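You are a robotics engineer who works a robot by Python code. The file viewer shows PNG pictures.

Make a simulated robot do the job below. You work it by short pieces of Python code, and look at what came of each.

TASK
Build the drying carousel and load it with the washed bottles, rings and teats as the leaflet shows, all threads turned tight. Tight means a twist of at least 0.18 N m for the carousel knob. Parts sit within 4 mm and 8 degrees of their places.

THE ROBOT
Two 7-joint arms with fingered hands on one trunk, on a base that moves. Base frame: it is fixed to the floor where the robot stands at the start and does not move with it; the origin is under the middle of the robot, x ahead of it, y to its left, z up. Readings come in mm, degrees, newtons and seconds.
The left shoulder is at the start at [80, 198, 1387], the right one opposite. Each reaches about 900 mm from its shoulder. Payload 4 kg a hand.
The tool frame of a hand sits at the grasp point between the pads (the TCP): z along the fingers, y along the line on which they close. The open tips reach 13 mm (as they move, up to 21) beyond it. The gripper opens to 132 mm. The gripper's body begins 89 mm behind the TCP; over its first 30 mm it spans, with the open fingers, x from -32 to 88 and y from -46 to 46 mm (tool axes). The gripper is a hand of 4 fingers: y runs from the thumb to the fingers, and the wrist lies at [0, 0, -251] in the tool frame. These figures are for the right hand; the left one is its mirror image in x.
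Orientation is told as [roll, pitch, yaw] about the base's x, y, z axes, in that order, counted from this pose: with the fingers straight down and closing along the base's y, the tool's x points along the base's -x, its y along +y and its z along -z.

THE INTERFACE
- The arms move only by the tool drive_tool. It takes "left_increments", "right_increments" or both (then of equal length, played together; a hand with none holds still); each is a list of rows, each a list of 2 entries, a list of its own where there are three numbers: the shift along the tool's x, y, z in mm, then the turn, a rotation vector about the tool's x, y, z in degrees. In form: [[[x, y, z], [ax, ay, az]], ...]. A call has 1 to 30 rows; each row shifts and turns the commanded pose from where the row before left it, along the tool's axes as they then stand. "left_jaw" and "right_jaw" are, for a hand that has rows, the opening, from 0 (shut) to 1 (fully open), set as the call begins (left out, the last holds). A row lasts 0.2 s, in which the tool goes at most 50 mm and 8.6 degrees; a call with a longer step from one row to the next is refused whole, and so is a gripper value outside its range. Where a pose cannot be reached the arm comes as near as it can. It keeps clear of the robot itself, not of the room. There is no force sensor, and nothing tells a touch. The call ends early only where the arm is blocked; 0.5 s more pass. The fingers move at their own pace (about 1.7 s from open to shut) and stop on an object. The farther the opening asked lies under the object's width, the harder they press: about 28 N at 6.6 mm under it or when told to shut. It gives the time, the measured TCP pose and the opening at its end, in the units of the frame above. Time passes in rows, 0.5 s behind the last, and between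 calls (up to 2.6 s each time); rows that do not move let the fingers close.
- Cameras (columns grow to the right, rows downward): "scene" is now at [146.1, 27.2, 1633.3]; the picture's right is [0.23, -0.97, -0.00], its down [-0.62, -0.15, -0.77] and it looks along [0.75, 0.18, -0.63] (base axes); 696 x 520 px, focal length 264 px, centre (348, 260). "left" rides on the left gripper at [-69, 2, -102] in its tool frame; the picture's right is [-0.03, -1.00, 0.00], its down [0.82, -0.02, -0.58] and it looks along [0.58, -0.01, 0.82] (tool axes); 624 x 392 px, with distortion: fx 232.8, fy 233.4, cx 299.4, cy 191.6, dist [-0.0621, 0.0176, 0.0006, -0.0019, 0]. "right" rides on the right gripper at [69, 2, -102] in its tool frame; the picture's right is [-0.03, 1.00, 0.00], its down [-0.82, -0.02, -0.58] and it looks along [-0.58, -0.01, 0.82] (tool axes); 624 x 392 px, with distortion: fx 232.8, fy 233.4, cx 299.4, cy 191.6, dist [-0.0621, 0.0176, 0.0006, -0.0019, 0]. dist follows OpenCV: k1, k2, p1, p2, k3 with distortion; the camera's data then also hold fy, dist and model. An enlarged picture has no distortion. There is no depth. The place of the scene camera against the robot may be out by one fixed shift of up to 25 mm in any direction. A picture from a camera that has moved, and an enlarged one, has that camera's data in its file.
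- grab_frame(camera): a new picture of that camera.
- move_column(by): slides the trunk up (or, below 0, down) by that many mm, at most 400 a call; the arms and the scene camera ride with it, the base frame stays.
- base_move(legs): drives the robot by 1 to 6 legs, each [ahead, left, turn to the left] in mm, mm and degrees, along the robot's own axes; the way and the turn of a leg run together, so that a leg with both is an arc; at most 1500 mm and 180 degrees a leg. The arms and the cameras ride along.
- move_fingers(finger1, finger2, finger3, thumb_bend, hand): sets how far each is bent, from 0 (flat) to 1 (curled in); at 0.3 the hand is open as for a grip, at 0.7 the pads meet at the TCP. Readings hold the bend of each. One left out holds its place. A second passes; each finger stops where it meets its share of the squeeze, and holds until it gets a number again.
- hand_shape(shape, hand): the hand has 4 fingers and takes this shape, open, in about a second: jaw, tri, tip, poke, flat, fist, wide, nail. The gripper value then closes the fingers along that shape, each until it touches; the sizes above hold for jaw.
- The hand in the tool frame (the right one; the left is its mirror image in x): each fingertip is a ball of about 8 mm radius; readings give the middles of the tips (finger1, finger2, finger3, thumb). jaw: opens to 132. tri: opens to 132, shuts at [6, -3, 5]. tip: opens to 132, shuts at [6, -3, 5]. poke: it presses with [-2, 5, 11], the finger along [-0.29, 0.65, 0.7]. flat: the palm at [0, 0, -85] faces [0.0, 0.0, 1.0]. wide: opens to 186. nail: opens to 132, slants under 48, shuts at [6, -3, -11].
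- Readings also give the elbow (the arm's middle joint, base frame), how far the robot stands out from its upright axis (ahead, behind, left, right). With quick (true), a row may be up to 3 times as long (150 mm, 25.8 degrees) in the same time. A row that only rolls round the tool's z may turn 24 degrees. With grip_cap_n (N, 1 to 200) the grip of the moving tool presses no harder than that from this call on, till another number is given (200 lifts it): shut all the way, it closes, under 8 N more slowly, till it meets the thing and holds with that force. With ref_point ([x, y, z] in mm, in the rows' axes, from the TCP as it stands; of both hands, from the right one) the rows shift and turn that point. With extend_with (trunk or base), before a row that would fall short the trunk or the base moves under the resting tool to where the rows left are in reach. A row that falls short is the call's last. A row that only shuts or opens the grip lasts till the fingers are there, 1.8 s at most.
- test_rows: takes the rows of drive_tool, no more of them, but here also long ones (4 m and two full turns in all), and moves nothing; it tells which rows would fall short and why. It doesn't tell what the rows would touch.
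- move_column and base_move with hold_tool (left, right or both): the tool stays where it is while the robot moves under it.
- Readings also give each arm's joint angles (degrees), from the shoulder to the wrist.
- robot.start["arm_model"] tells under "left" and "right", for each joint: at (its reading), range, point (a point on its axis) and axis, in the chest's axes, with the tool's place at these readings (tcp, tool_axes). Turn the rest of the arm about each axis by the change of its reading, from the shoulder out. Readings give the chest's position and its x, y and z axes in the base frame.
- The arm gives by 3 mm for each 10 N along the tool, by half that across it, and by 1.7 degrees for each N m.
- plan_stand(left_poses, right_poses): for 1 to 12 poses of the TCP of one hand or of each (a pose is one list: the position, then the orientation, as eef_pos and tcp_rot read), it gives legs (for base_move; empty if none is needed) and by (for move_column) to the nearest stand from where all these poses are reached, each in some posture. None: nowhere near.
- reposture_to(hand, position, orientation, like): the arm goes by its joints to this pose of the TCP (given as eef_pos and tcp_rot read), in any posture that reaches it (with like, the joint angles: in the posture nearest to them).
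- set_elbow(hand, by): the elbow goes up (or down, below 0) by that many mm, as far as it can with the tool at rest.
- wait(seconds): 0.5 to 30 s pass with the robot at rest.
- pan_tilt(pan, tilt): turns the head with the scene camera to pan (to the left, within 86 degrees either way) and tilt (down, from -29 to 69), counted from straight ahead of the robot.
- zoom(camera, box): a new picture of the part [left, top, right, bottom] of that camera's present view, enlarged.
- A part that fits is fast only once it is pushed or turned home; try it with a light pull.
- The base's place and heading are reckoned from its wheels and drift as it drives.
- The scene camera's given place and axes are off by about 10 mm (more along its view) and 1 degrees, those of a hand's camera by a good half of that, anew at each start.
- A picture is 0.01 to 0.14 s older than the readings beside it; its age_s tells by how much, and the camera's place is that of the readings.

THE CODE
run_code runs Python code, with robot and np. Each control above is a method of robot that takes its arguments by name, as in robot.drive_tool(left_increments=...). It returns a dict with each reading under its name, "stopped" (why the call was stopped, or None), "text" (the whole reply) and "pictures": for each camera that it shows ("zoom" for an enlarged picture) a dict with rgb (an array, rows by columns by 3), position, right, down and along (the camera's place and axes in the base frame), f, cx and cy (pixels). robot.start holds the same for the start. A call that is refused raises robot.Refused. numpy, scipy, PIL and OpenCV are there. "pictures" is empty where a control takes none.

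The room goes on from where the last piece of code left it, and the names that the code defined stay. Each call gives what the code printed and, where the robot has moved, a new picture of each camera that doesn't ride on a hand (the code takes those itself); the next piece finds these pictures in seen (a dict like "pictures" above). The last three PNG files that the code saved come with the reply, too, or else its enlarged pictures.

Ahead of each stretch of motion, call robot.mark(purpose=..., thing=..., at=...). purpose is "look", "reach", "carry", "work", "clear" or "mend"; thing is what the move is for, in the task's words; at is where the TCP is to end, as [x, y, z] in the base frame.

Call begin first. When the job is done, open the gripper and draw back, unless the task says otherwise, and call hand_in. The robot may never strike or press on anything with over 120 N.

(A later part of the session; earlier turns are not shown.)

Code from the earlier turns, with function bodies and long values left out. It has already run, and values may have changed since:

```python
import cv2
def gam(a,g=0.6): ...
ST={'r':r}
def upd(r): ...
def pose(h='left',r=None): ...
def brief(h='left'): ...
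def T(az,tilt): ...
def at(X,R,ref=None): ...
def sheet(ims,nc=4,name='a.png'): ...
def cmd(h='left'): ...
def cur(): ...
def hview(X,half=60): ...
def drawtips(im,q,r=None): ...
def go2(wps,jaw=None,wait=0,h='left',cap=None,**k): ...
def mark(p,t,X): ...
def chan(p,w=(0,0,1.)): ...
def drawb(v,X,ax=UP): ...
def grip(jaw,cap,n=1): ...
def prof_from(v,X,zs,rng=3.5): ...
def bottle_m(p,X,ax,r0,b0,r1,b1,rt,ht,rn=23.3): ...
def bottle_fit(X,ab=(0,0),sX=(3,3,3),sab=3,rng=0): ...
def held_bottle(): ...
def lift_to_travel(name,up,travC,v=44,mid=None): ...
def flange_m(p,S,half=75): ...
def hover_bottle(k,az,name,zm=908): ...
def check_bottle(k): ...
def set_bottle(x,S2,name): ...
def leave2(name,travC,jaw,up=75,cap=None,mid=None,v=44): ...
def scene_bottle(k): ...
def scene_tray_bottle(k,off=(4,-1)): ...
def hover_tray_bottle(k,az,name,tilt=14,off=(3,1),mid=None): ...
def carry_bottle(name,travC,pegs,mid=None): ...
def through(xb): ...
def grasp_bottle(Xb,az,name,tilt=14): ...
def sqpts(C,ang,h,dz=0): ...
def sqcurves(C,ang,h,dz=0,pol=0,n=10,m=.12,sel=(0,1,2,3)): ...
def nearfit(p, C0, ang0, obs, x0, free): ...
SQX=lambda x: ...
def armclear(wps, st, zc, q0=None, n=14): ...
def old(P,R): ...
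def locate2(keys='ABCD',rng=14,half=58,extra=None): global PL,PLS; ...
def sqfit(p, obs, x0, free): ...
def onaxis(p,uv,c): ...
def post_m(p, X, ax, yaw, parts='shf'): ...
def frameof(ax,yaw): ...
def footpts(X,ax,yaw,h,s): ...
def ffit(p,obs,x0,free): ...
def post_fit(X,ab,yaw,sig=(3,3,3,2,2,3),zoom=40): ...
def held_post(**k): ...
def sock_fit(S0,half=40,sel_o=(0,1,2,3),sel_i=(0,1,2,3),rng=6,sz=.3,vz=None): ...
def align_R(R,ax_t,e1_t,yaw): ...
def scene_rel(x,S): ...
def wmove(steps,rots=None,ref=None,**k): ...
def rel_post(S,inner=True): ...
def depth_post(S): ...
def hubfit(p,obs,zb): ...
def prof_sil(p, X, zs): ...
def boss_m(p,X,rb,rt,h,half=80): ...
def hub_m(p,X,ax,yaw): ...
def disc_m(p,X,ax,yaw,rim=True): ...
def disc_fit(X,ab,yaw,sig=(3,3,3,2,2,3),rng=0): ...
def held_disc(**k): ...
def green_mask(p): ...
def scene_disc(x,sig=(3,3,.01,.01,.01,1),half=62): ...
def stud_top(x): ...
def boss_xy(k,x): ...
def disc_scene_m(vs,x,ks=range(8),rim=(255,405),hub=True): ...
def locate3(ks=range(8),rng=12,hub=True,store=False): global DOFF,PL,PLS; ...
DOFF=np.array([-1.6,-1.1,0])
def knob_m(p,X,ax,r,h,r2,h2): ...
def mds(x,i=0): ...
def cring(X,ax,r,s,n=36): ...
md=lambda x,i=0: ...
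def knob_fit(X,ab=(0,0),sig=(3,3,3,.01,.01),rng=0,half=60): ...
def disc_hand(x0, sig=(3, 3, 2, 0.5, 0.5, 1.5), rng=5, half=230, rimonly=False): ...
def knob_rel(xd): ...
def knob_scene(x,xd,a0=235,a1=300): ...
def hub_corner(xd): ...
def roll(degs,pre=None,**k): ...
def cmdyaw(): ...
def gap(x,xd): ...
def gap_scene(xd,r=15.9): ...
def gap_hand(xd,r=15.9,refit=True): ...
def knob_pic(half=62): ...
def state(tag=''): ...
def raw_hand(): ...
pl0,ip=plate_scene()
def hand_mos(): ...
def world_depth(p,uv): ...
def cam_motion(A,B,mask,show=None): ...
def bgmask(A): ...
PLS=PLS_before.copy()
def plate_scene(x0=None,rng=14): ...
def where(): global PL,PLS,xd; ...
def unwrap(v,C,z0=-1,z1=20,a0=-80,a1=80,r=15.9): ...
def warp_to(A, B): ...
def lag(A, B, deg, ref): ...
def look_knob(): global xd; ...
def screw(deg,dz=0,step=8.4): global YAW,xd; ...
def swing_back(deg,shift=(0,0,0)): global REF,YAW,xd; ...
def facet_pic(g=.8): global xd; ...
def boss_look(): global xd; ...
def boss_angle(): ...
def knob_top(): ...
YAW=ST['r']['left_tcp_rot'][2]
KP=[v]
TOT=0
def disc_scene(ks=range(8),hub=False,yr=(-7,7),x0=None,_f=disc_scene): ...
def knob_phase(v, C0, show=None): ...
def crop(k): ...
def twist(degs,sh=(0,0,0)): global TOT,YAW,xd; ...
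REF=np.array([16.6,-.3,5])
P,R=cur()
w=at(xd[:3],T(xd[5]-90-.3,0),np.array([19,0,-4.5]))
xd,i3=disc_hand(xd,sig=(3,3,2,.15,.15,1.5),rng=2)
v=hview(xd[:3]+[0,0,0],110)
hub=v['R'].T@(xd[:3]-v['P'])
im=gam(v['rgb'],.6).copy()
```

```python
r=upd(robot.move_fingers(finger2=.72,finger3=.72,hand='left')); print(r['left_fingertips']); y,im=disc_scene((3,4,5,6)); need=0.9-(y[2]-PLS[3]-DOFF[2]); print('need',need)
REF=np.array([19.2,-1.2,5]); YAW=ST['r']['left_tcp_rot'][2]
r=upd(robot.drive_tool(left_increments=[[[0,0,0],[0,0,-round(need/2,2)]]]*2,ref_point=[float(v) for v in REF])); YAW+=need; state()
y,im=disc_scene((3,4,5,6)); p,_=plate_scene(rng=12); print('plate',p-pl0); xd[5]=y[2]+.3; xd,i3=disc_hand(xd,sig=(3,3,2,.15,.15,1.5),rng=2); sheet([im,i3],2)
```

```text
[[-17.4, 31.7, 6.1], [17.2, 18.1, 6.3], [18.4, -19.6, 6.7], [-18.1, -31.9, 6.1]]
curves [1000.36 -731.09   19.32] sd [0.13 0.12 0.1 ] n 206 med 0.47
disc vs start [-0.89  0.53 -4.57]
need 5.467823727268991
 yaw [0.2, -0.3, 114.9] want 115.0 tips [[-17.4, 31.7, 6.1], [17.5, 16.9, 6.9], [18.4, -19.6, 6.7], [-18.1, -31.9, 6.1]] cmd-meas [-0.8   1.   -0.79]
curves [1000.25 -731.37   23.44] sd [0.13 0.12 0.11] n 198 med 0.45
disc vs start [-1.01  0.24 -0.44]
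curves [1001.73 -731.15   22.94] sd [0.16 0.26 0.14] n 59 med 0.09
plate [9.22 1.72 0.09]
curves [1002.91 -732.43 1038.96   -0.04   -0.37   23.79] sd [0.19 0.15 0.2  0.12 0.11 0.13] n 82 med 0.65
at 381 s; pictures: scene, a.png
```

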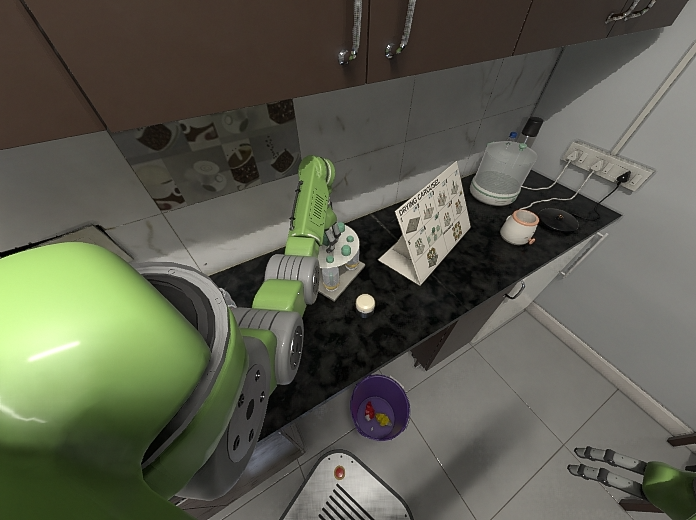

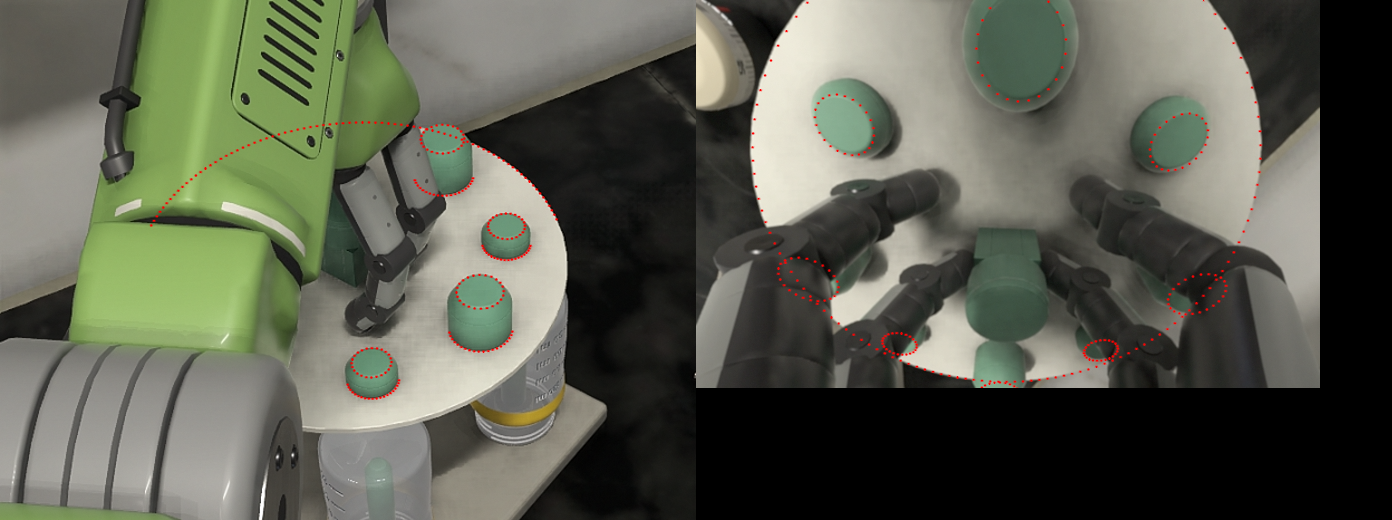

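```python
r=upd(robot.drive_tool(left_increments=[[[0,0,0],[0,0,-1.7]]],ref_point=[float(v) for v in REF])); YAW+=1.7
y,im=disc_scene((3,4,5,6))
xd[5]=y[2]+.3; xh=np.array([1002.2,-732.0,1038.6]); P,R=pose(); w=at(xh,T(-60,0),np.array([19,0,18.4])); mark("work","knob",w[0])
go2([(w[0]-[0,0,12],w[1]),w],jaw=.36,wait=1,v=12,end=.3,start=.4,blend=4,cap=60); YAW=ST['r']['left_tcp_rot'][2]
y,im=disc_scene((3,4,5,6)); xd,i3=disc_hand(xd,sig=(3,3,2,.15,.15,1.5),rng=2); v=hview(xd[:3]+[0,0,10],85); hub=v['R'].T@(xd[:3]-v['P']); print('hub',hub,cmd()-cur()[0]); im=gam(v['rgb'],.6).copy(); drawtips(im,v); sheet([im,i3],2)
```

```text
curves [1000.32 -731.26   25.  ] sd [0.13 0.12 0.1 ] n 198 med 0.44
disc vs start [-0.94  0.35  1.12]
rows 6 err [ 0.1   0.65 -0.2 ] [0.45 0.03 0.2 ]
t 383.4 pos [992.8, -714.9, 1056.8] rot [-0.2, -0.4, 120.2] w 46.7 q [30.7, 39.5, 22.8, 48.6, 122.4, 144.4, 9.6] elb [752.2, -534.9, 1235.2] base [324.5, -374.0, -67.6] chestz 1410.7
curves [1000.6  -731.31   24.98] sd [0.13 0.11 0.1 ] n 205 med 0.44
disc vs start [-0.66  0.3   1.1 ]
curves [1002.98 -731.87 1038.4     0.03   -0.4    25.65] sd [0.18 0.14 0.23 0.12 0.12 0.13] n 92 med 0.52
hub [19.53 -0.71 18.56] [-0.37  0.03  0.15]
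at 383 s; pictures: scene, a.png
```

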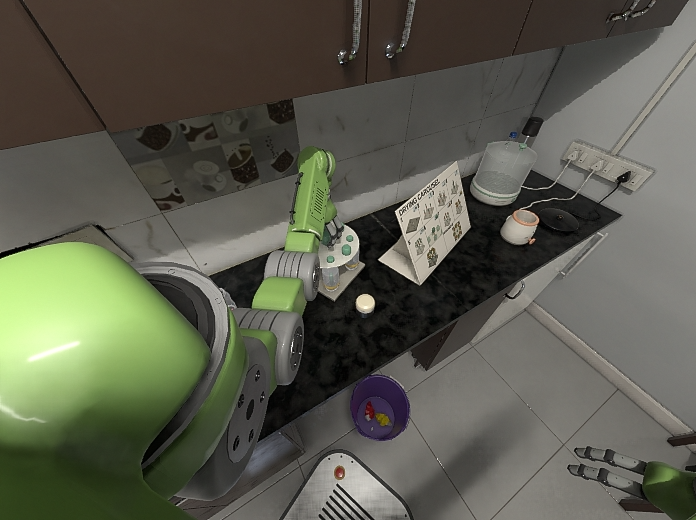

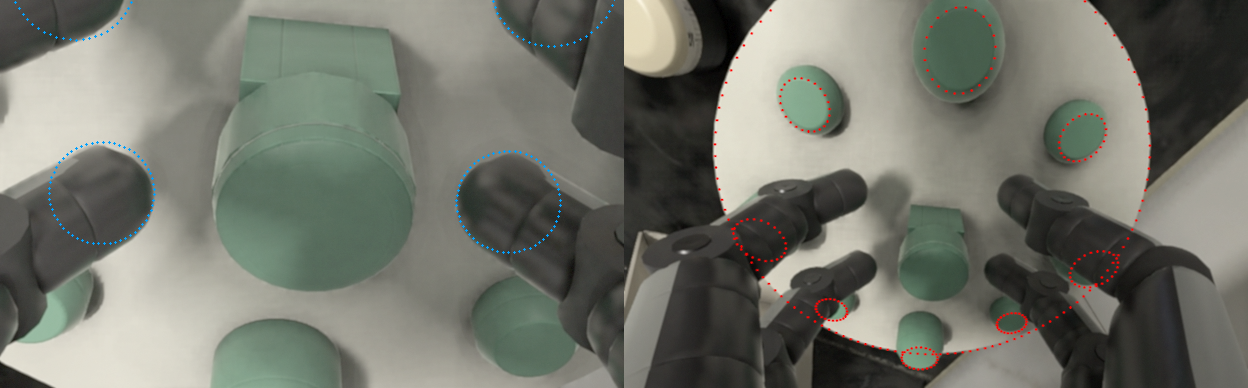

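```python
r=upd(robot.move_fingers(finger2=.72,finger3=.72,hand='left')); print(r['left_fingertips']); brief(); KP=[hview(xd[:3]+[0,0,10],85)]; REF=np.array([19.3,-.6,5]); TOT=0
twist([4,8,8,8,8,8,8]); Ma=hand_mos(); T0=TOT
```

```text
[[-17.4, 31.7, 6.1], [17.6, 19.5, 6.9], [18.0, -22.1, 8.0], [-18.1, -31.9, 6.1]]
t 384.3 pos [992.9, -714.8, 1056.9] rot [-0.2, -0.4, 120.2] w 49.6 q [30.7, 39.6, 22.8, 48.6, 122.4, 144.4, 9.6] elb [752.2, -534.9, 1235.2] base [324.6, -374.0, -67.5] chestz 1410.7
 yaw [0.0, -0.2, 68.4] want 68.2 tips [[-17.4, 31.7, 6.1], [18.6, 21.3, 6.4], [18.1, -20.3, 6.8], [-18.1, -31.9, 6.1]] cmd-meas [ 1.35  0.37 -0.55]
curves [1000.71 -731.19   24.31] sd [0.12 0.11 0.1 ] n 217 med 0.46
disc vs start [-0.55  0.43  0.42]
curves [1001.59 -731.13   22.94] sd [0.16 0.26 0.14] n 59 med 0.09
plate [9.08 1.73 0.09]
curves [1001.92 -731.98 1038.59    0.01   -0.46   24.57] sd [0.19 0.13 0.25 0.14 0.11 0.12] n 93 med 0.48
hub [19.01 -0.08 19.12]
at 386 s; pictures: scene, a.png, b.png
```

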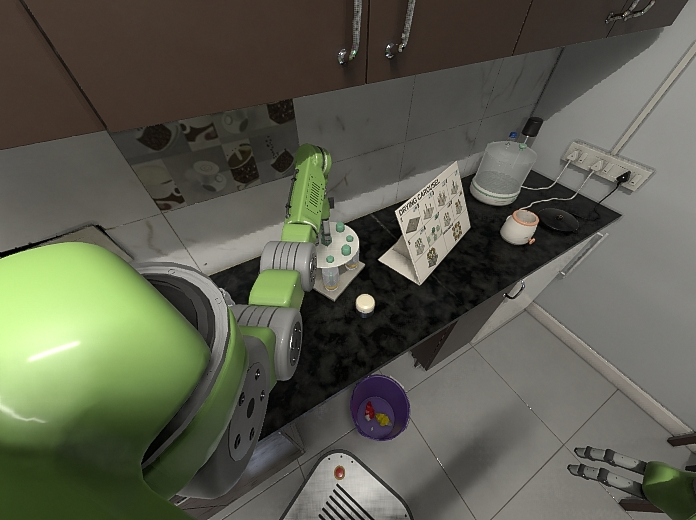

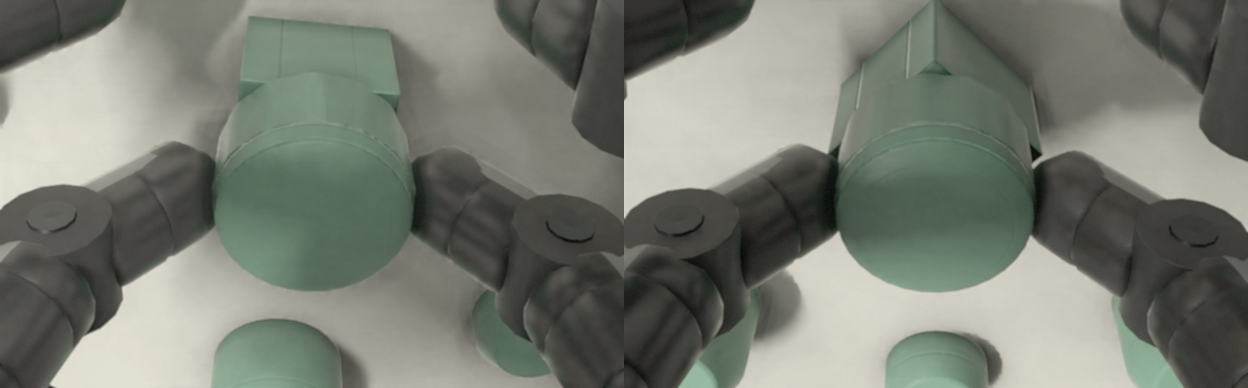

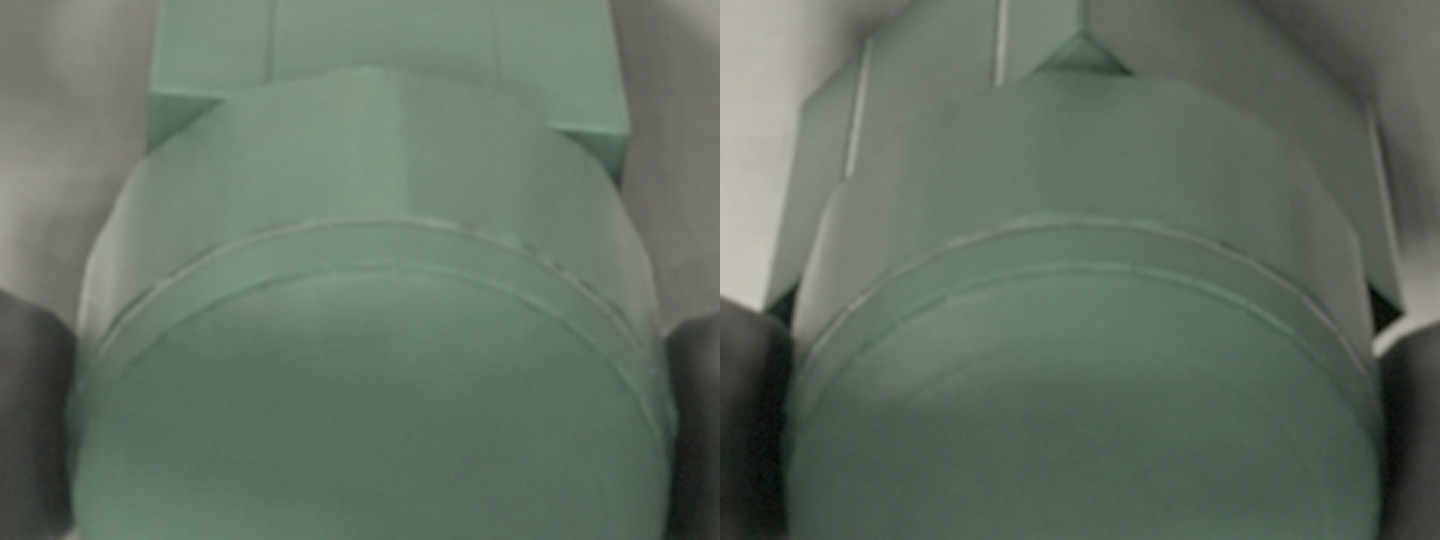

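```python
twist([4,4,4]); Mb=hand_mos(); l=lag(Ma,Mb,TOT-T0,REF)
```

```text
yaw [0.3, -0.1, 56.5] want 56.2 tips [[-17.4, 31.7, 6.1], [18.6, 21.3, 6.4], [18.1, -20.3, 6.8], [-18.1, -31.9, 6.1]] cmd-meas [ 1.53 -0.08 -0.32]
curves [1000.68 -731.15   24.17] sd [0.12 0.11 0.1 ] n 215 med 0.44
disc vs start [-0.58  0.47  0.29]
curves [1001.61 -731.15   22.94] sd [0.16 0.26 0.14] n 59 med 0.12
plate [9.1  1.72 0.09]
curves [1002.13 -730.94 1038.34   -0.02   -0.48   24.54] sd [0.2  0.14 0.25 0.13 0.11 0.11] n 112 med 0.47
hub [19.04  0.03 19.04]
hand moved (tool axes) [ 1.14  0.19 -3.28  0.2  -0.2   0.04] sd [0.32 0.41 0.45 0.04 0.09 0.02] inliers 37 of 67
at 387 s; pictures: scene, a.png, b.png
```

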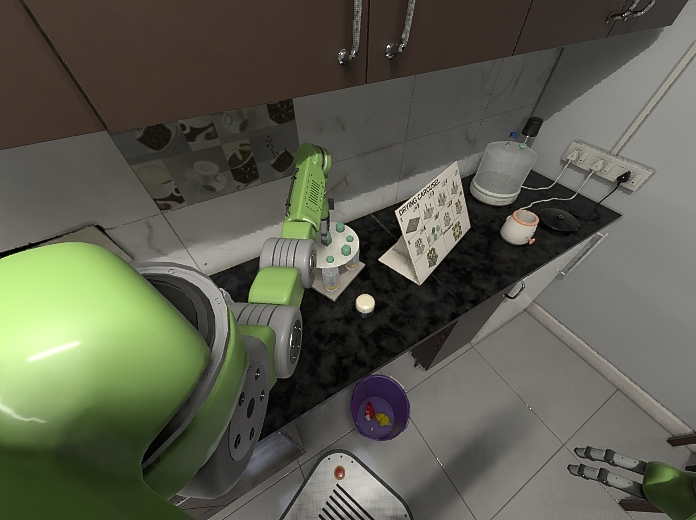

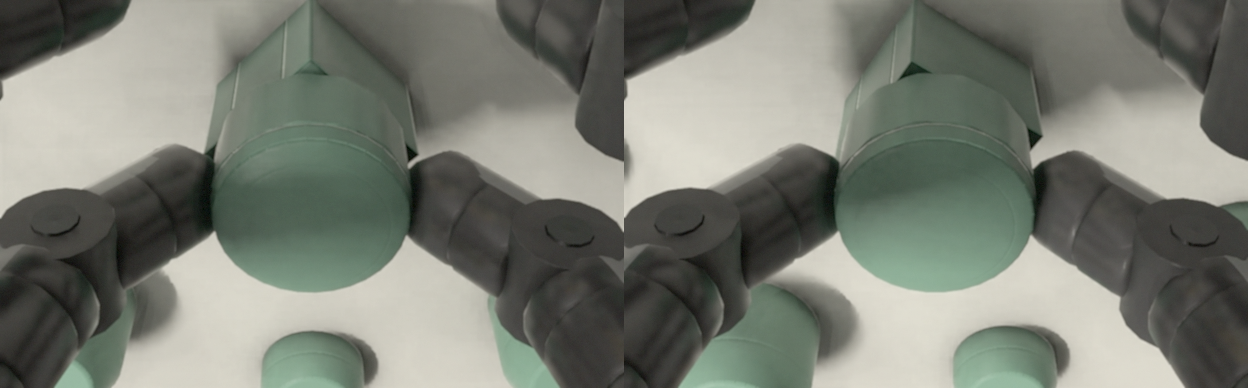

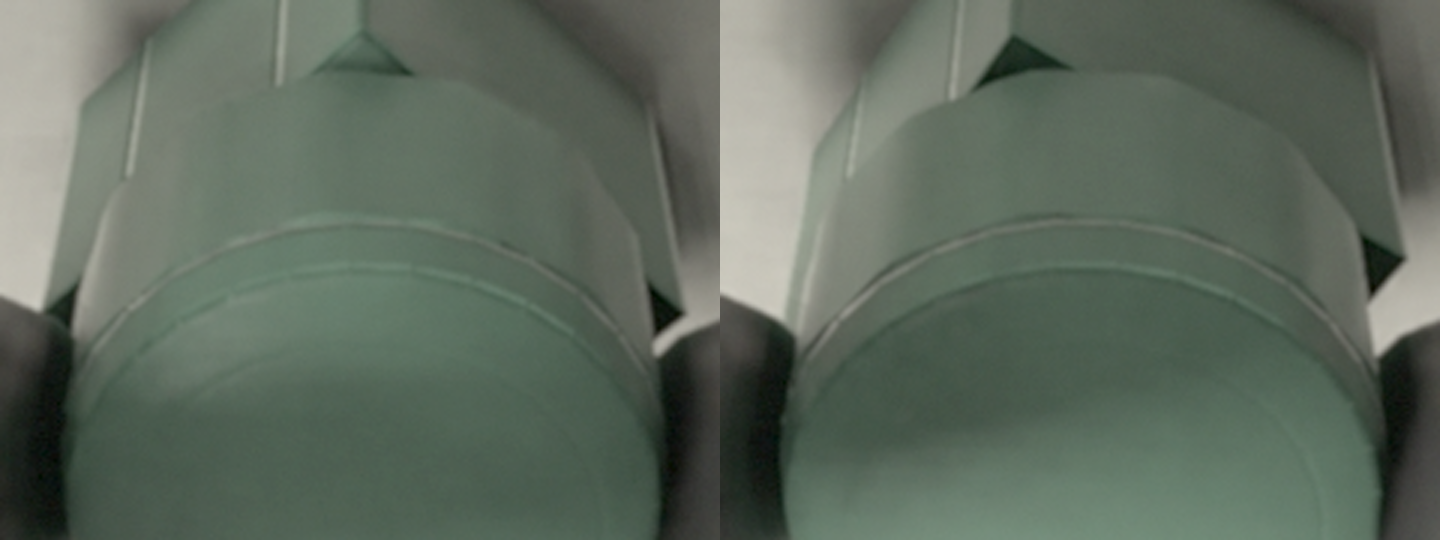

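```python
Ma=Mb; T0=TOT; twist([4,5,5,4]); Mb=hand_mos(); l=lag(Ma,Mb,TOT-T0,REF)
```

```text
yaw [0.2, 0.0, 38.5] want 38.2 tips [[-17.4, 31.7, 6.1], [17.6, 21.0, 7.7], [18.1, -20.3, 6.8], [-18.1, -31.9, 6.1]] cmd-meas [ 2.35  1.11 -0.58]
curves [1000.8  -731.27   24.07] sd [0.12 0.11 0.1 ] n 218 med 0.44
disc vs start [-0.46  0.34  0.19]
curves [1001.65 -731.26   22.93] sd [0.16 0.26 0.14] n 59 med 0.06
plate [9.14 1.61 0.08]
curves [1001.21 -731.77 1038.64   -0.07   -0.51   24.55] sd [0.17 0.14 0.25 0.13 0.12 0.11] n 107 med 0.51
hub [17.96  0.44 18.95]
hand moved (tool axes) [ 0.87  2.65 -0.65  0.32  0.02 -0.17] sd [0.2  0.66 0.33 0.07 0.04 0.03] inliers 25 of 61
at 388 s; pictures: scene, a.png, b.png
```

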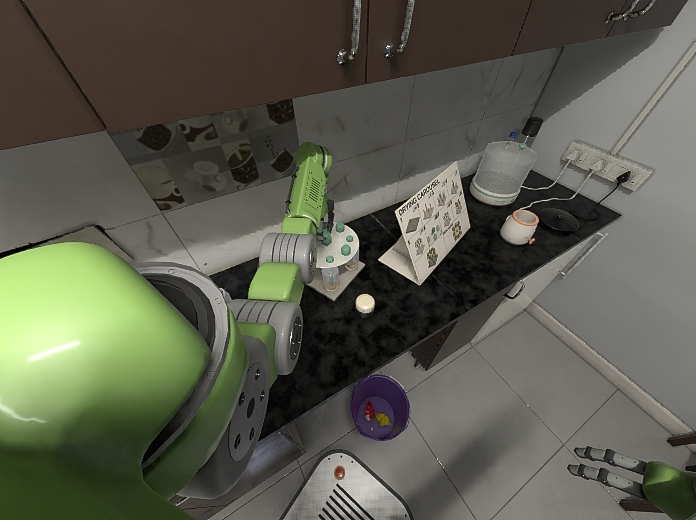

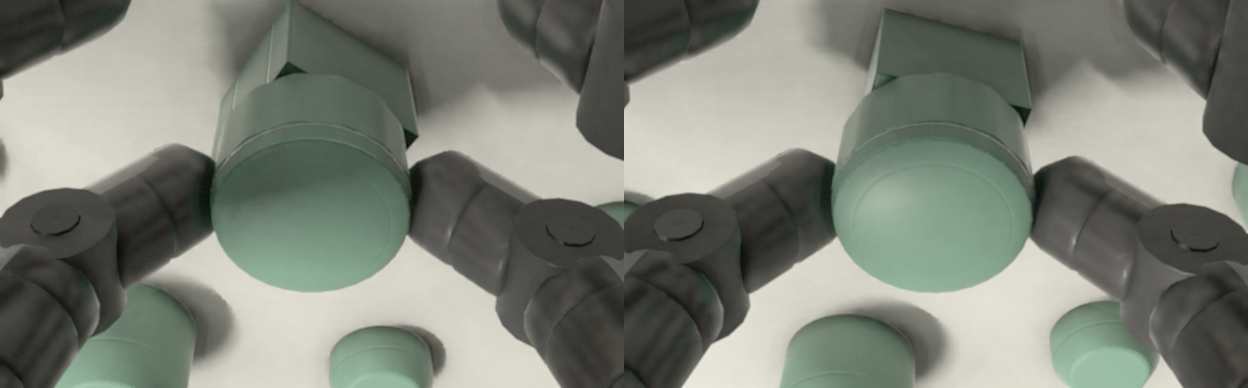

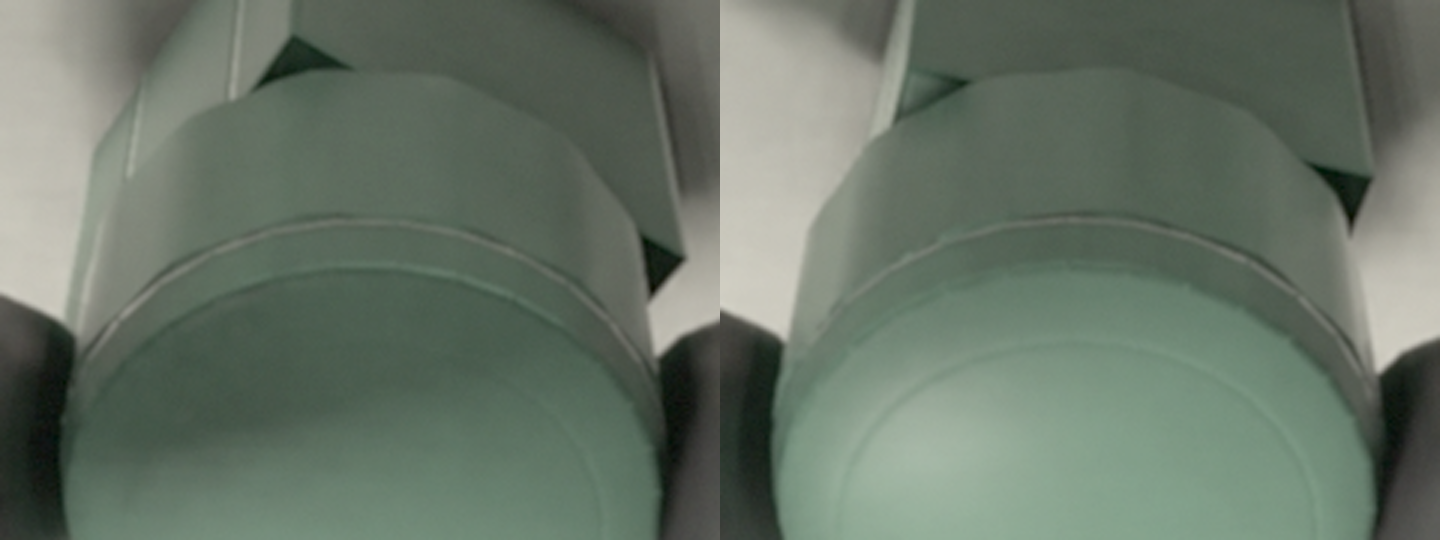

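```python
import inspect
print(REF, TOT, KP, xd)
brief()
```

```text
[19.3 -0.6  5. ] 82 [{'position': array([ 959.97, -663.11, 1156.21]), 'right': array([0.85, 0.53, 0.01]), 'down': array([ 0.43, -0.7 ,  0.58]), 'along': array([ 0.31, -0.49, -0.82]), 'f': 838.2, 'cx': 313.6, 'cy': 168.6, 'age_s': 0.055, 'rgb': array([[[41, 40, 39],
        [40, 40, 38],
        [41, 40, 38],
        ...,
        [42, 44, 41],
        [40, 43, 40],
        [42, 44, 42]],

       [[41, 39, 38],
        [42, 40, 38],
        [41, 40, 38],
        ...,
        [41, 43, 39],
        [42, 44, 41],
        [42, 44, 41]],

       [[42, 40, 39],
        [42, 40, 38],
        [41, 39, 38],
        ...,
        [41, 42, 39],
        [42, 44, 40],
        [40, 42, 38]],

       ...,

       [[21, 20, 18],
        [21, 20, 19],
        [20, 19, 18],
        ...,
        [29, 29, 26],
        [27, 27, 24],
        [28, 27, 25]],

       [[19, 20, 17],
        [20, 19, 17],
        [21, 20, 19],
        ...,
        [27, 26, 23],
        [27, 26, 24],
        [28, 27, 25]],

       [[18, 19, 17],
        [19, 19, 17],
        [20, 20, 18],
        ...,
        [26, 26, 23],
        [27, 26, 24],
        [26, 25, 24]]], shape=(388, 624, 3), dtype=uint8), 'P': array([ 992.68, -715.33, 1057.29]), 'R': array([[ 0.5 , -0.86, -0.  ],
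       [-0.86, -0.5 ,  0.01],
       [-0.01, -0.  , -1.  ]])}, {'position': array([1030.27, -656.28, 1156.53]), 'right': array([ 0.94, -0.34,  0.  ]), 'down': array([-0.28, -0.76,  0.58]), 'along': array([-0.2 , -0.54, -0.82]), 'f': 838.2, 'cx': 317.0, 'cy': 173.1, 'age_s': 0.04, 'rgb': array([[[18, 17, 15],
        [17, 17, 15],
        [19, 19, 17],
        ...,
        [31, 32, 28],
        [31, 32, 29],
        [30, 32, 29]],

       [[18, 17, 15],
        [19, 18, 16],
        [18, 17, 15],
        ...,
        [32, 33, 29],
        [31, 32, 28],
        [31, 32, 29]],

       [[20, 18, 17],
        [19, 17, 16],
        [18, 17, 16],
        ...,
        [32, 33, 29],
        [32, 33, 29],
        [32, 32, 30]],

       ...,

       [[21, 20, 18],
        [22, 21, 19],
        [21, 20, 18],
        ...,
        [30, 30, 27],
        [30, 29, 27],
        [29, 27, 26]],

       [[21, 20, 18],
        [21, 20, 18],
        [20, 19, 18],
        ...,
        [31, 30, 27],
        [31, 29, 27],
        [29, 27, 26]],

       [[21, 19, 17],
        [22, 21, 19],
        [19, 18, 17],
        ...,
        [30, 30, 27],
        [30, 29, 27],
        [30, 28, 25]]], shape=(388, 624, 3), dtype=uint8), 'P': array([1008.87, -714.38, 1057.8 ]), 'R': array([[-0.37, -0.93,  0.  ],
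       [-0.93,  0.37,  0.  ],
       [-0.  ,  0.  , -1.  ]])}, {'position': array([1046.11, -662.98, 1156.13]), 'right': array([ 0.85, -0.53, -0.  ]), 'down': array([-0.43, -0.69,  0.58]), 'along': array([-0.31, -0.49, -0.81]), 'f': 838.9, 'cx': 317.6, 'cy': 172.6, 'age_s': 0.041, 'rgb': array([[[20, 20, 18],
        [18, 18, 17],
        [19, 19, 17],
        ...,
        [36, 36, 33],
        [37, 37, 34],
        [37, 37, 33]],

       [[19, 19, 17],
        [18, 17, 15],
        [19, 19, 17],
        ...,
        [35, 36, 32],
        [37, 37, 33],
        [35, 36, 31]],

       [[20, 19, 17],
        [19, 18, 16],
        [20, 19, 17],
        ...,
        [34, 35, 31],
        [35, 36, 32],
        [35, 36, 32]],

       ...,

       [[25, 24, 22],
        [24, 24, 21],
        [24, 23, 21],
        ...,
        [25, 25, 23],
        [25, 25, 23],
        [22, 22, 19]],

       [[23, 23, 21],
        [25, 24, 22],
        [24, 23, 21],
        ...,
        [25, 26, 23],
        [24, 25, 22],
        [23, 23, 20]],

       [[24, 23, 22],
        [24, 24, 22],
        [23, 23, 22],
        ...,
        [24, 25, 23],
        [24, 24, 21],
        [24, 24, 21]]], shape=(388, 624, 3), dtype=uint8), 'P': array([1012.75, -715.22, 1057.44]), 'R': array([[-0.55, -0.83, -0.  ],
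       [-0.83,  0.55,  0.01],
       [-0.  ,  0.01, -1.  ]])}, {'position': array([1063.33, -681.14, 1156.15]), 'right': array([ 0.64, -0.76,  0.  ]), 'down': array([-0.62, -0.52,  0.58]), 'along': array([-0.44, -0.38, -0.81]), 'f': 838.9, 'cx': 320.1, 'cy': 177.8, 'age_s': 0.025, 'rgb': array([[[21, 20, 19],
        [19, 19, 18],
        [20, 20, 18],
        ...,
        [32, 33, 29],
        [33, 33, 29],
        [33, 32, 28]],

       [[19, 19, 17],
        [20, 19, 18],
        [18, 18, 16],
        ...,
        [32, 32, 29],
        [32, 31, 28],
        [33, 32, 29]],

       [[21, 21, 18],
        [20, 20, 18],
        [18, 19, 17],
        ...,
        [31, 31, 28],
        [32, 32, 29],
        [32, 32, 29]],

       ...,

       [[25, 26, 23],
        [26, 26, 24],
        [25, 24, 23],
        ...,
        [18, 20, 17],
        [18, 21, 17],
        [20, 22, 18]],

       [[25, 25, 23],
        [25, 25, 23],
        [26, 26, 24],
        ...,
        [20, 22, 19],
        [19, 22, 17],
        [21, 23, 18]],

       [[25, 24, 22],
        [25, 25, 23],
        [27, 27, 25],
        ...,
        [20, 22, 19],
        [20, 22, 18],
        [20, 23, 18]]], shape=(388, 624, 3), dtype=uint8), 'P': array([1015.55, -721.  , 1057.61]), 'R': array([[-0.78, -0.62, -0.  ],
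       [-0.62,  0.78,  0.  ],
       [-0.  ,  0.  , -1.  ]])}] [1001.21 -731.77 1038.64   -0.07   -0.51   24.55]
t 388.2 pos [1016.0, -720.9, 1056.9] rot [0.2, 0.0, 38.5] w 49.6 q [31.9, 44.1, 26.8, 33.3, 131.9, 131.7, -64.0] elb [768.8, -542.6, 1270.0] base [324.5, -374.0, -67.6] chestz 1410.5
at 388 s; pictures: none, as the robot has not moved
```

```python
mark('work','carousel knob',cur()[0])
twist([6,6,6])
```

```text
yaw [0.5, 0.2, 20.5] want 20.2 tips [[-17.4, 31.7, 6.1], [17.7, 21.9, 8.6], [17.8, -18.3, 6.4], [-18.1, -31.9, 6.1]] cmd-meas [ 4.14 -0.95 -0.06]
curves [1002.56 -728.64   22.62] sd [0.12 0.11 0.1 ] n 219 med 0.37
disc vs start [ 1.3   2.97 -1.27]
curves [1004.59 -726.26   22.98] sd [0.25 0.35 0.19] n 59 med 0.95
plate [12.07  6.61  0.13]
curves [1002.51 -728.28 1037.98   -0.1    -0.48   22.96] sd [0.2  0.23 0.33 0.14 0.13 0.15] n 61 med 0.52
hub [14.45  1.55 18.67]
at 389 s; pictures: scene, a.png, b.png
```

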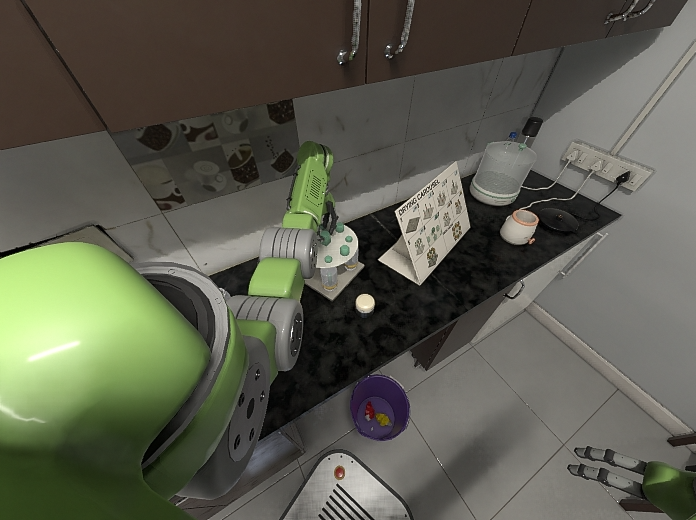

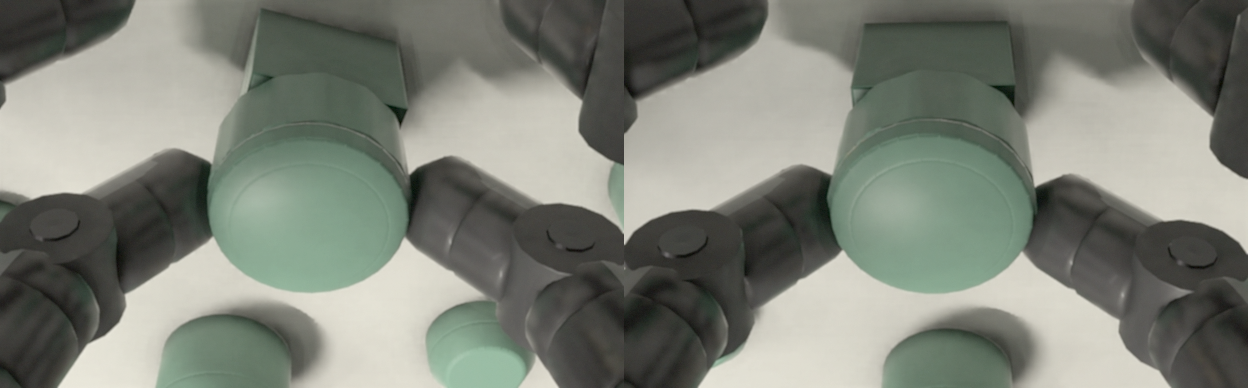

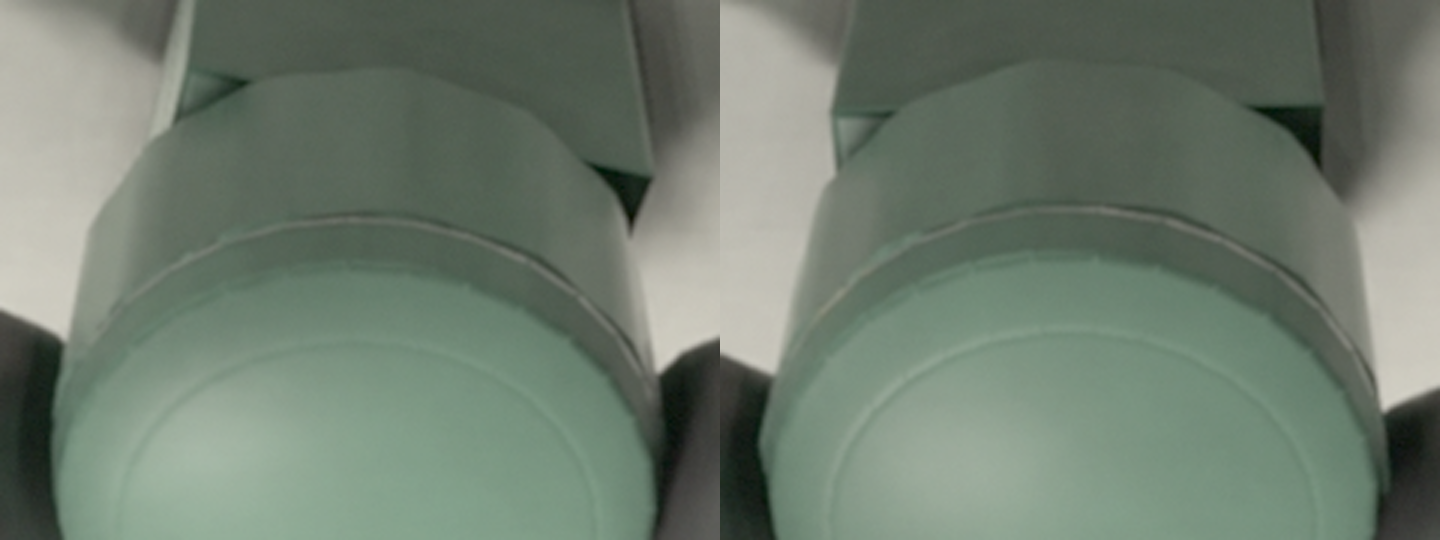

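```python
Ma=hand_mos(); rot0=list(ST['r']['left_tcp_rot']); P0=cur()[0].copy()
mark('clear','carousel knob',cur()[0])
r=upd(robot.move_fingers(finger2=.55,finger3=.55,hand='left')); brief(); print(r['left_fingertips'])
Mb=hand_mos(); print('lag',lag(Ma,Mb,0,REF)); print(rot0,r['left_tcp_rot'],cur()[0]-P0,cmd()-cur()[0])
look_knob()
```

```text
t 390.2 pos [1020.3, -724.8, 1057.4] rot [0.2, -0.1, 20.3] w 49.6 q [31.7, 45.9, 26.9, 29.8, 133.6, 128.7, -80.0] elb [770.7, -544.0, 1277.1] base [324.6, -374.0, -67.6] chestz 1410.5
[[-17.4, 31.7, 6.1], [17.7, 33.1, 5.9], [18.1, -32.2, 6.6], [-18.1, -31.9, 6.1]]
hand moved (tool axes) [-3.45 -1.16 -0.26  0.34 -0.33  0.35] sd [0.07 0.18 0.05 0.02 0.01 0.01] inliers 131 of 160
lag [-3.45 -1.15 -0.26  0.34 -0.33  0.35]
[0.5, 0.2, 20.5] [0.2, -0.1, 20.3] [ 3.17 -0.51  0.47] [ 1.26 -0.   -0.65]
curves [1002.16 -728.43   22.76] sd [0.12 0.12 0.1 ] n 219 med 0.43
disc vs start [ 0.91  3.18 -1.13]
curves [1004.22 -726.09   22.9 ] sd [0.26 0.37 0.19] n 59 med 0.94
plate [11.71  6.77  0.05]
curves [1001.45 -728.05 1037.93   -0.13   -0.46   23.16] sd [0.18 0.18 0.31 0.14 0.13 0.13] n 85 med 0.51
gap, body height [ 0.2 15.1] hub in tool [17.35  3.65 19.29] disc yaw 23.156976640476657
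at 390 s; pictures: scene, a.png
```

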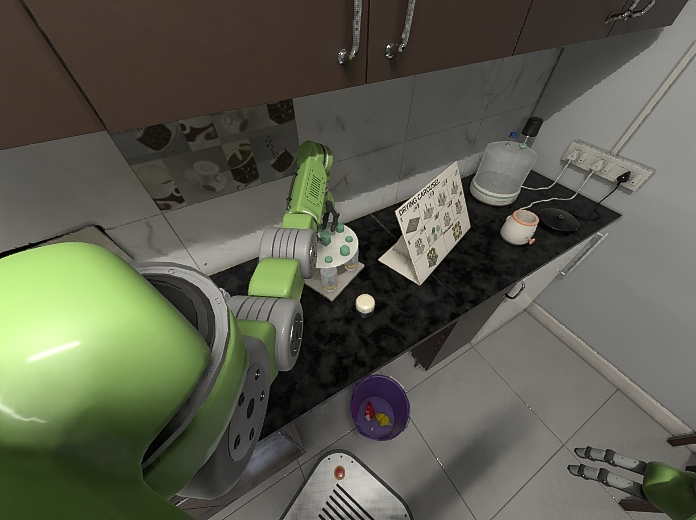

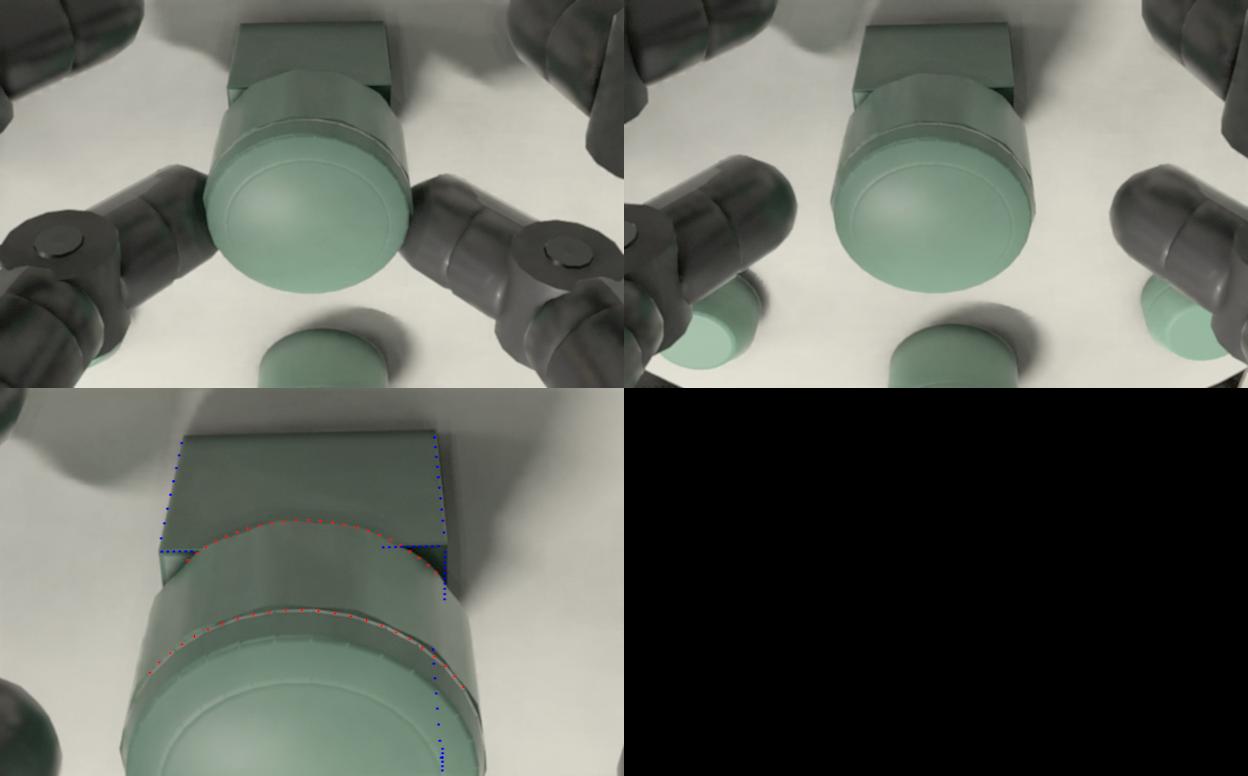

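```python
P,R=pose(); h=R.T@(xd[:3]-P); print(h)
mark('work','carousel knob',cur()[0]+R@[h[0]-18.6,h[1]-.4,0])
r=upd(robot.drive_tool(left_increments=[[[float(h[0]-18.6),float(h[1]-.4),0.3],[0,0,0]],[[0,0,0],[0,0,0]]]))
Mf=hand_mos()
r=grip(0,60,4); brief()
Ma=hand_mos(); print('load from the pinch alone'); lag(Mf,Ma,0,REF)
xd,i3=disc_hand(xd,sig=(3,3,2,.15,.15,1.5),rng=2); v=hview(xd[:3]+[0,0,10],85); print('hub',v['R'].T@(xd[:3]-v['P'])); KP.append(v); state()
sheet([gam(k['rgb'],.6) for k in KP[-2:]],2)
```

```text
[18.84  3.42 19.45]
grip 396.4 8.1 [[-18.6, 5.8, 3.4], [18.2, 21.4, 4.7], [17.9, -18.9, 3.9], [-17.5, -2.7, 2.3]]
t 396.4 pos [1020.9, -721.2, 1053.9] rot [0.2, -0.2, 20.2] w 8.1 q [31.8, 44.9, 27.7, 30.2, 133.4, 129.0, -80.5] elb [768.8, -542.4, 1273.3] base [324.6, -374.0, -67.6] chestz 1410.9
load from the pinch alone
hand moved (tool axes) [ 0.21  0.99  0.97 -0.04 -0.05  0.07] sd [0.05 0.16 0.04 0.01 0.01 0.01] inliers 142 of 159
curves [1003.26 -729.09 1037.84   -0.16   -0.46   23.2 ] sd [0.19 0.19 0.34 0.13 0.14 0.12] n 68 med 0.46
hub [18.87  0.62 16.59]
 yaw [0.2, -0.2, 20.2] want 20.2 tips [[-18.6, 5.8, 3.4], [18.2, 21.4, 4.7], [17.9, -18.9, 3.9], [-17.5, -2.7, 2.3]] cmd-meas [-1.55 -0.11  1.38]
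at 400 s; pictures: scene, a.png
```

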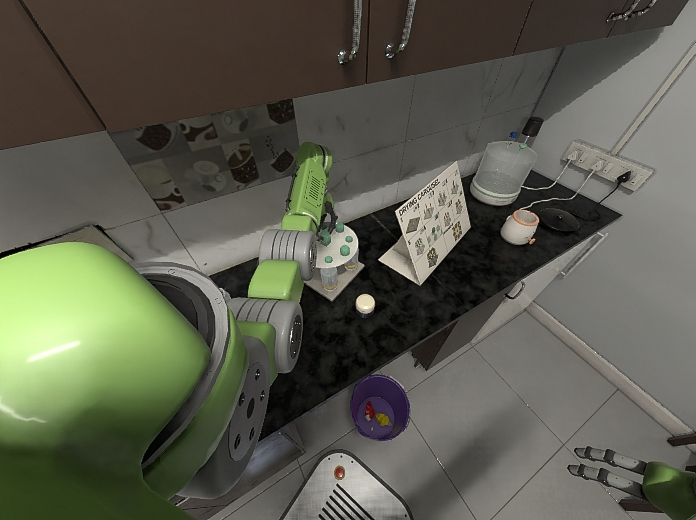

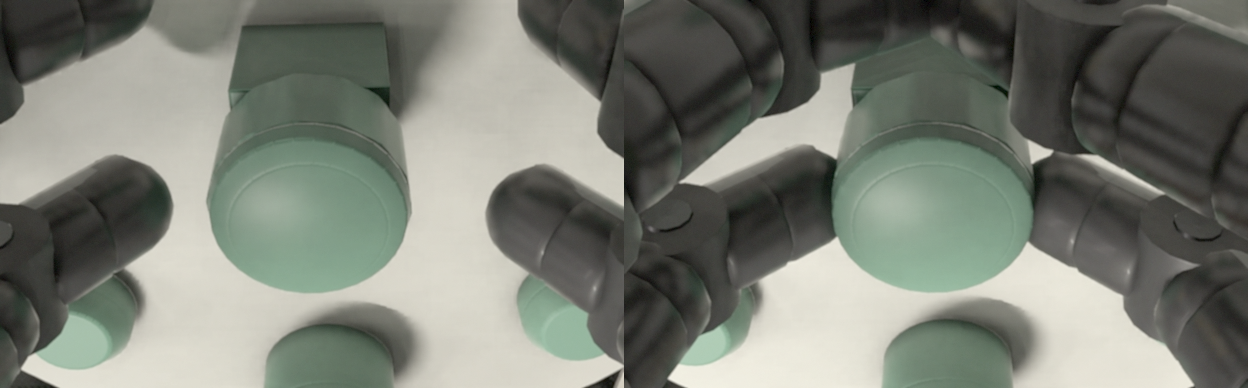

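```python
REF=np.array([18.3,1.0,5.]); T0=TOT
twist([4,4]); Mb=hand_mos(); lag(Ma,Mb,TOT-T0,REF)
```

```text
yaw [0.5, -0.1, 12.5] want 12.2 tips [[-18.6, 5.8, 3.4], [18.2, 21.4, 4.7], [17.9, -18.9, 3.9], [-17.5, -2.7, 2.3]] cmd-meas [-0.76 -0.    0.27]
curves [1002.3  -728.6    22.33] sd [0.12 0.11 0.1 ] n 223 med 0.37
disc vs start [ 1.05  3.01 -1.55]
curves [1004.48 -726.22   22.92] sd [0.26 0.36 0.2 ] n 59 med 0.96
plate [11.97  6.65  0.07]
curves [1002.54 -728.25 1038.46   -0.21   -0.43   22.67] sd [0.14 0.18 0.23 0.12 0.13 0.12] n 93 med 0.61
hub [18.88  0.78 16.77]
hand moved (tool axes) [-0.07 -0.36  0.09 -0.19 -0.05 -0.41] sd [0.08 0.32 0.07 0.04 0.02 0.01] inliers 58 of 93
at 408 s; pictures: scene, a.png, b.png
```

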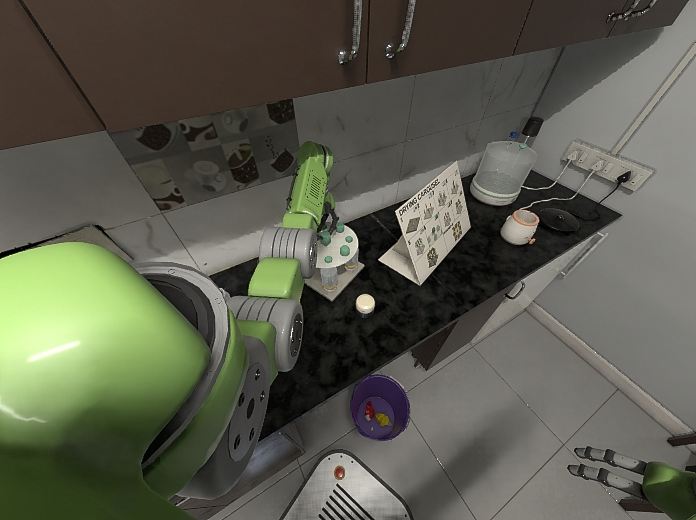

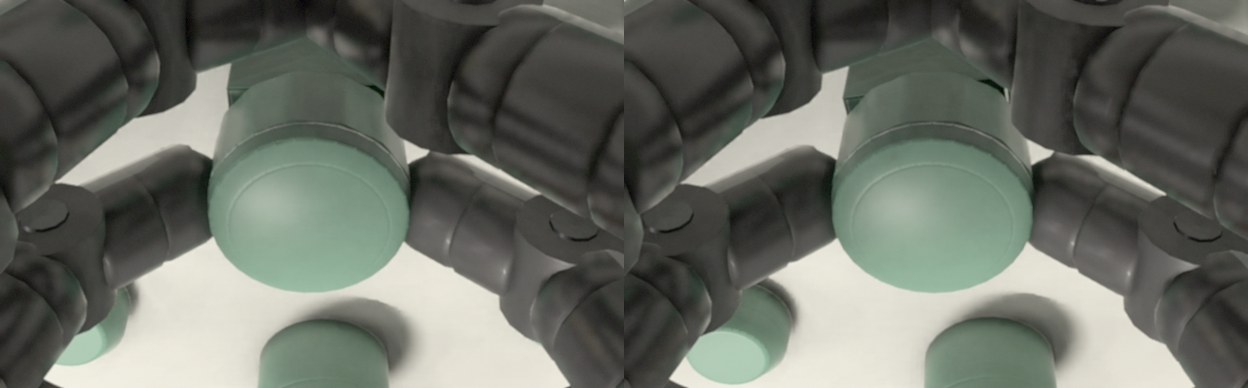

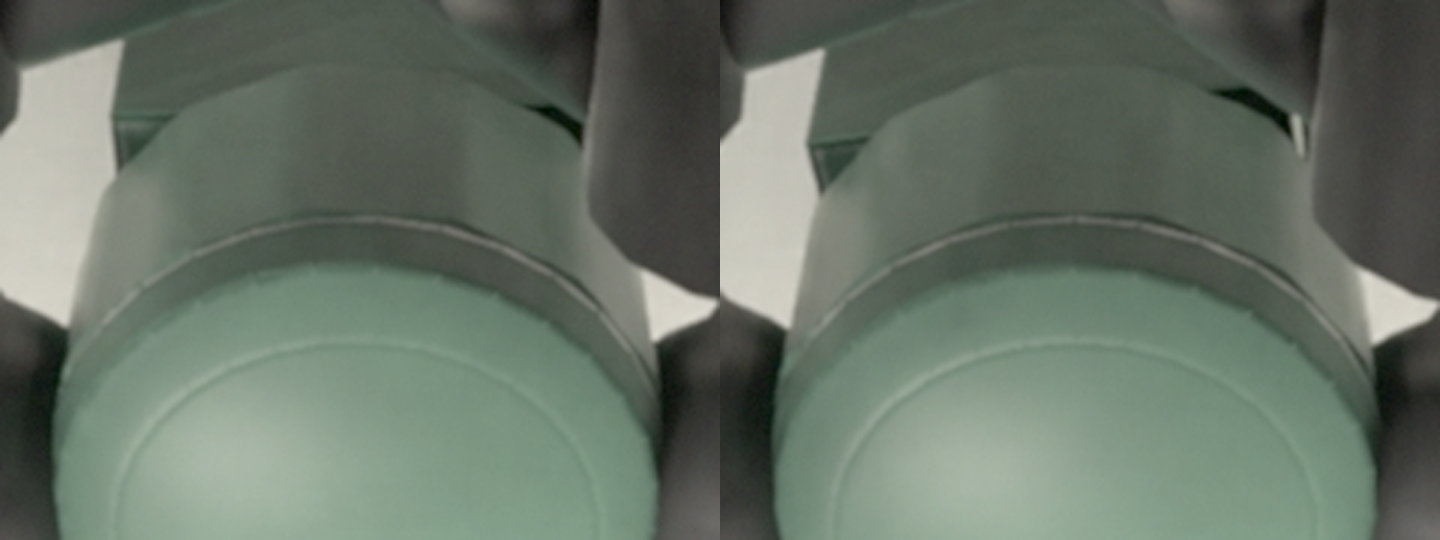

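```python
twist([6,6]); Mb=hand_mos(); lag(Ma,Mb,TOT-T0,REF)
```

```text
yaw [0.5, 0.0, 0.8] want 0.2 tips [[-18.6, 5.8, 3.4], [18.2, 21.4, 4.7], [17.9, -18.9, 3.9], [-17.5, -2.7, 2.3]] cmd-meas [-0.78 -0.94  0.1 ]
curves [1002.25 -728.53   22.19] sd [0.13 0.12 0.1 ] n 212 med 0.44
disc vs start [ 1.    3.08 -1.69]
curves [1004.52 -726.24   22.88] sd [0.26 0.35 0.19] n 59 med 0.89
plate [12.01  6.62  0.03]
curves [1001.69 -727.44 1038.     -0.26   -0.39   22.65] sd [0.15 0.16 0.19 0.12 0.12 0.11] n 120 med 0.69
hub [18.83  0.85 16.94]
hand moved (tool axes) [ 0.32 -1.44  0.41 -0.24 -0.05 -0.54] sd [0.21 0.79 0.16 0.09 0.03 0.03] inliers 12 of 30
at 417 s; pictures: scene, a.png, b.png
```

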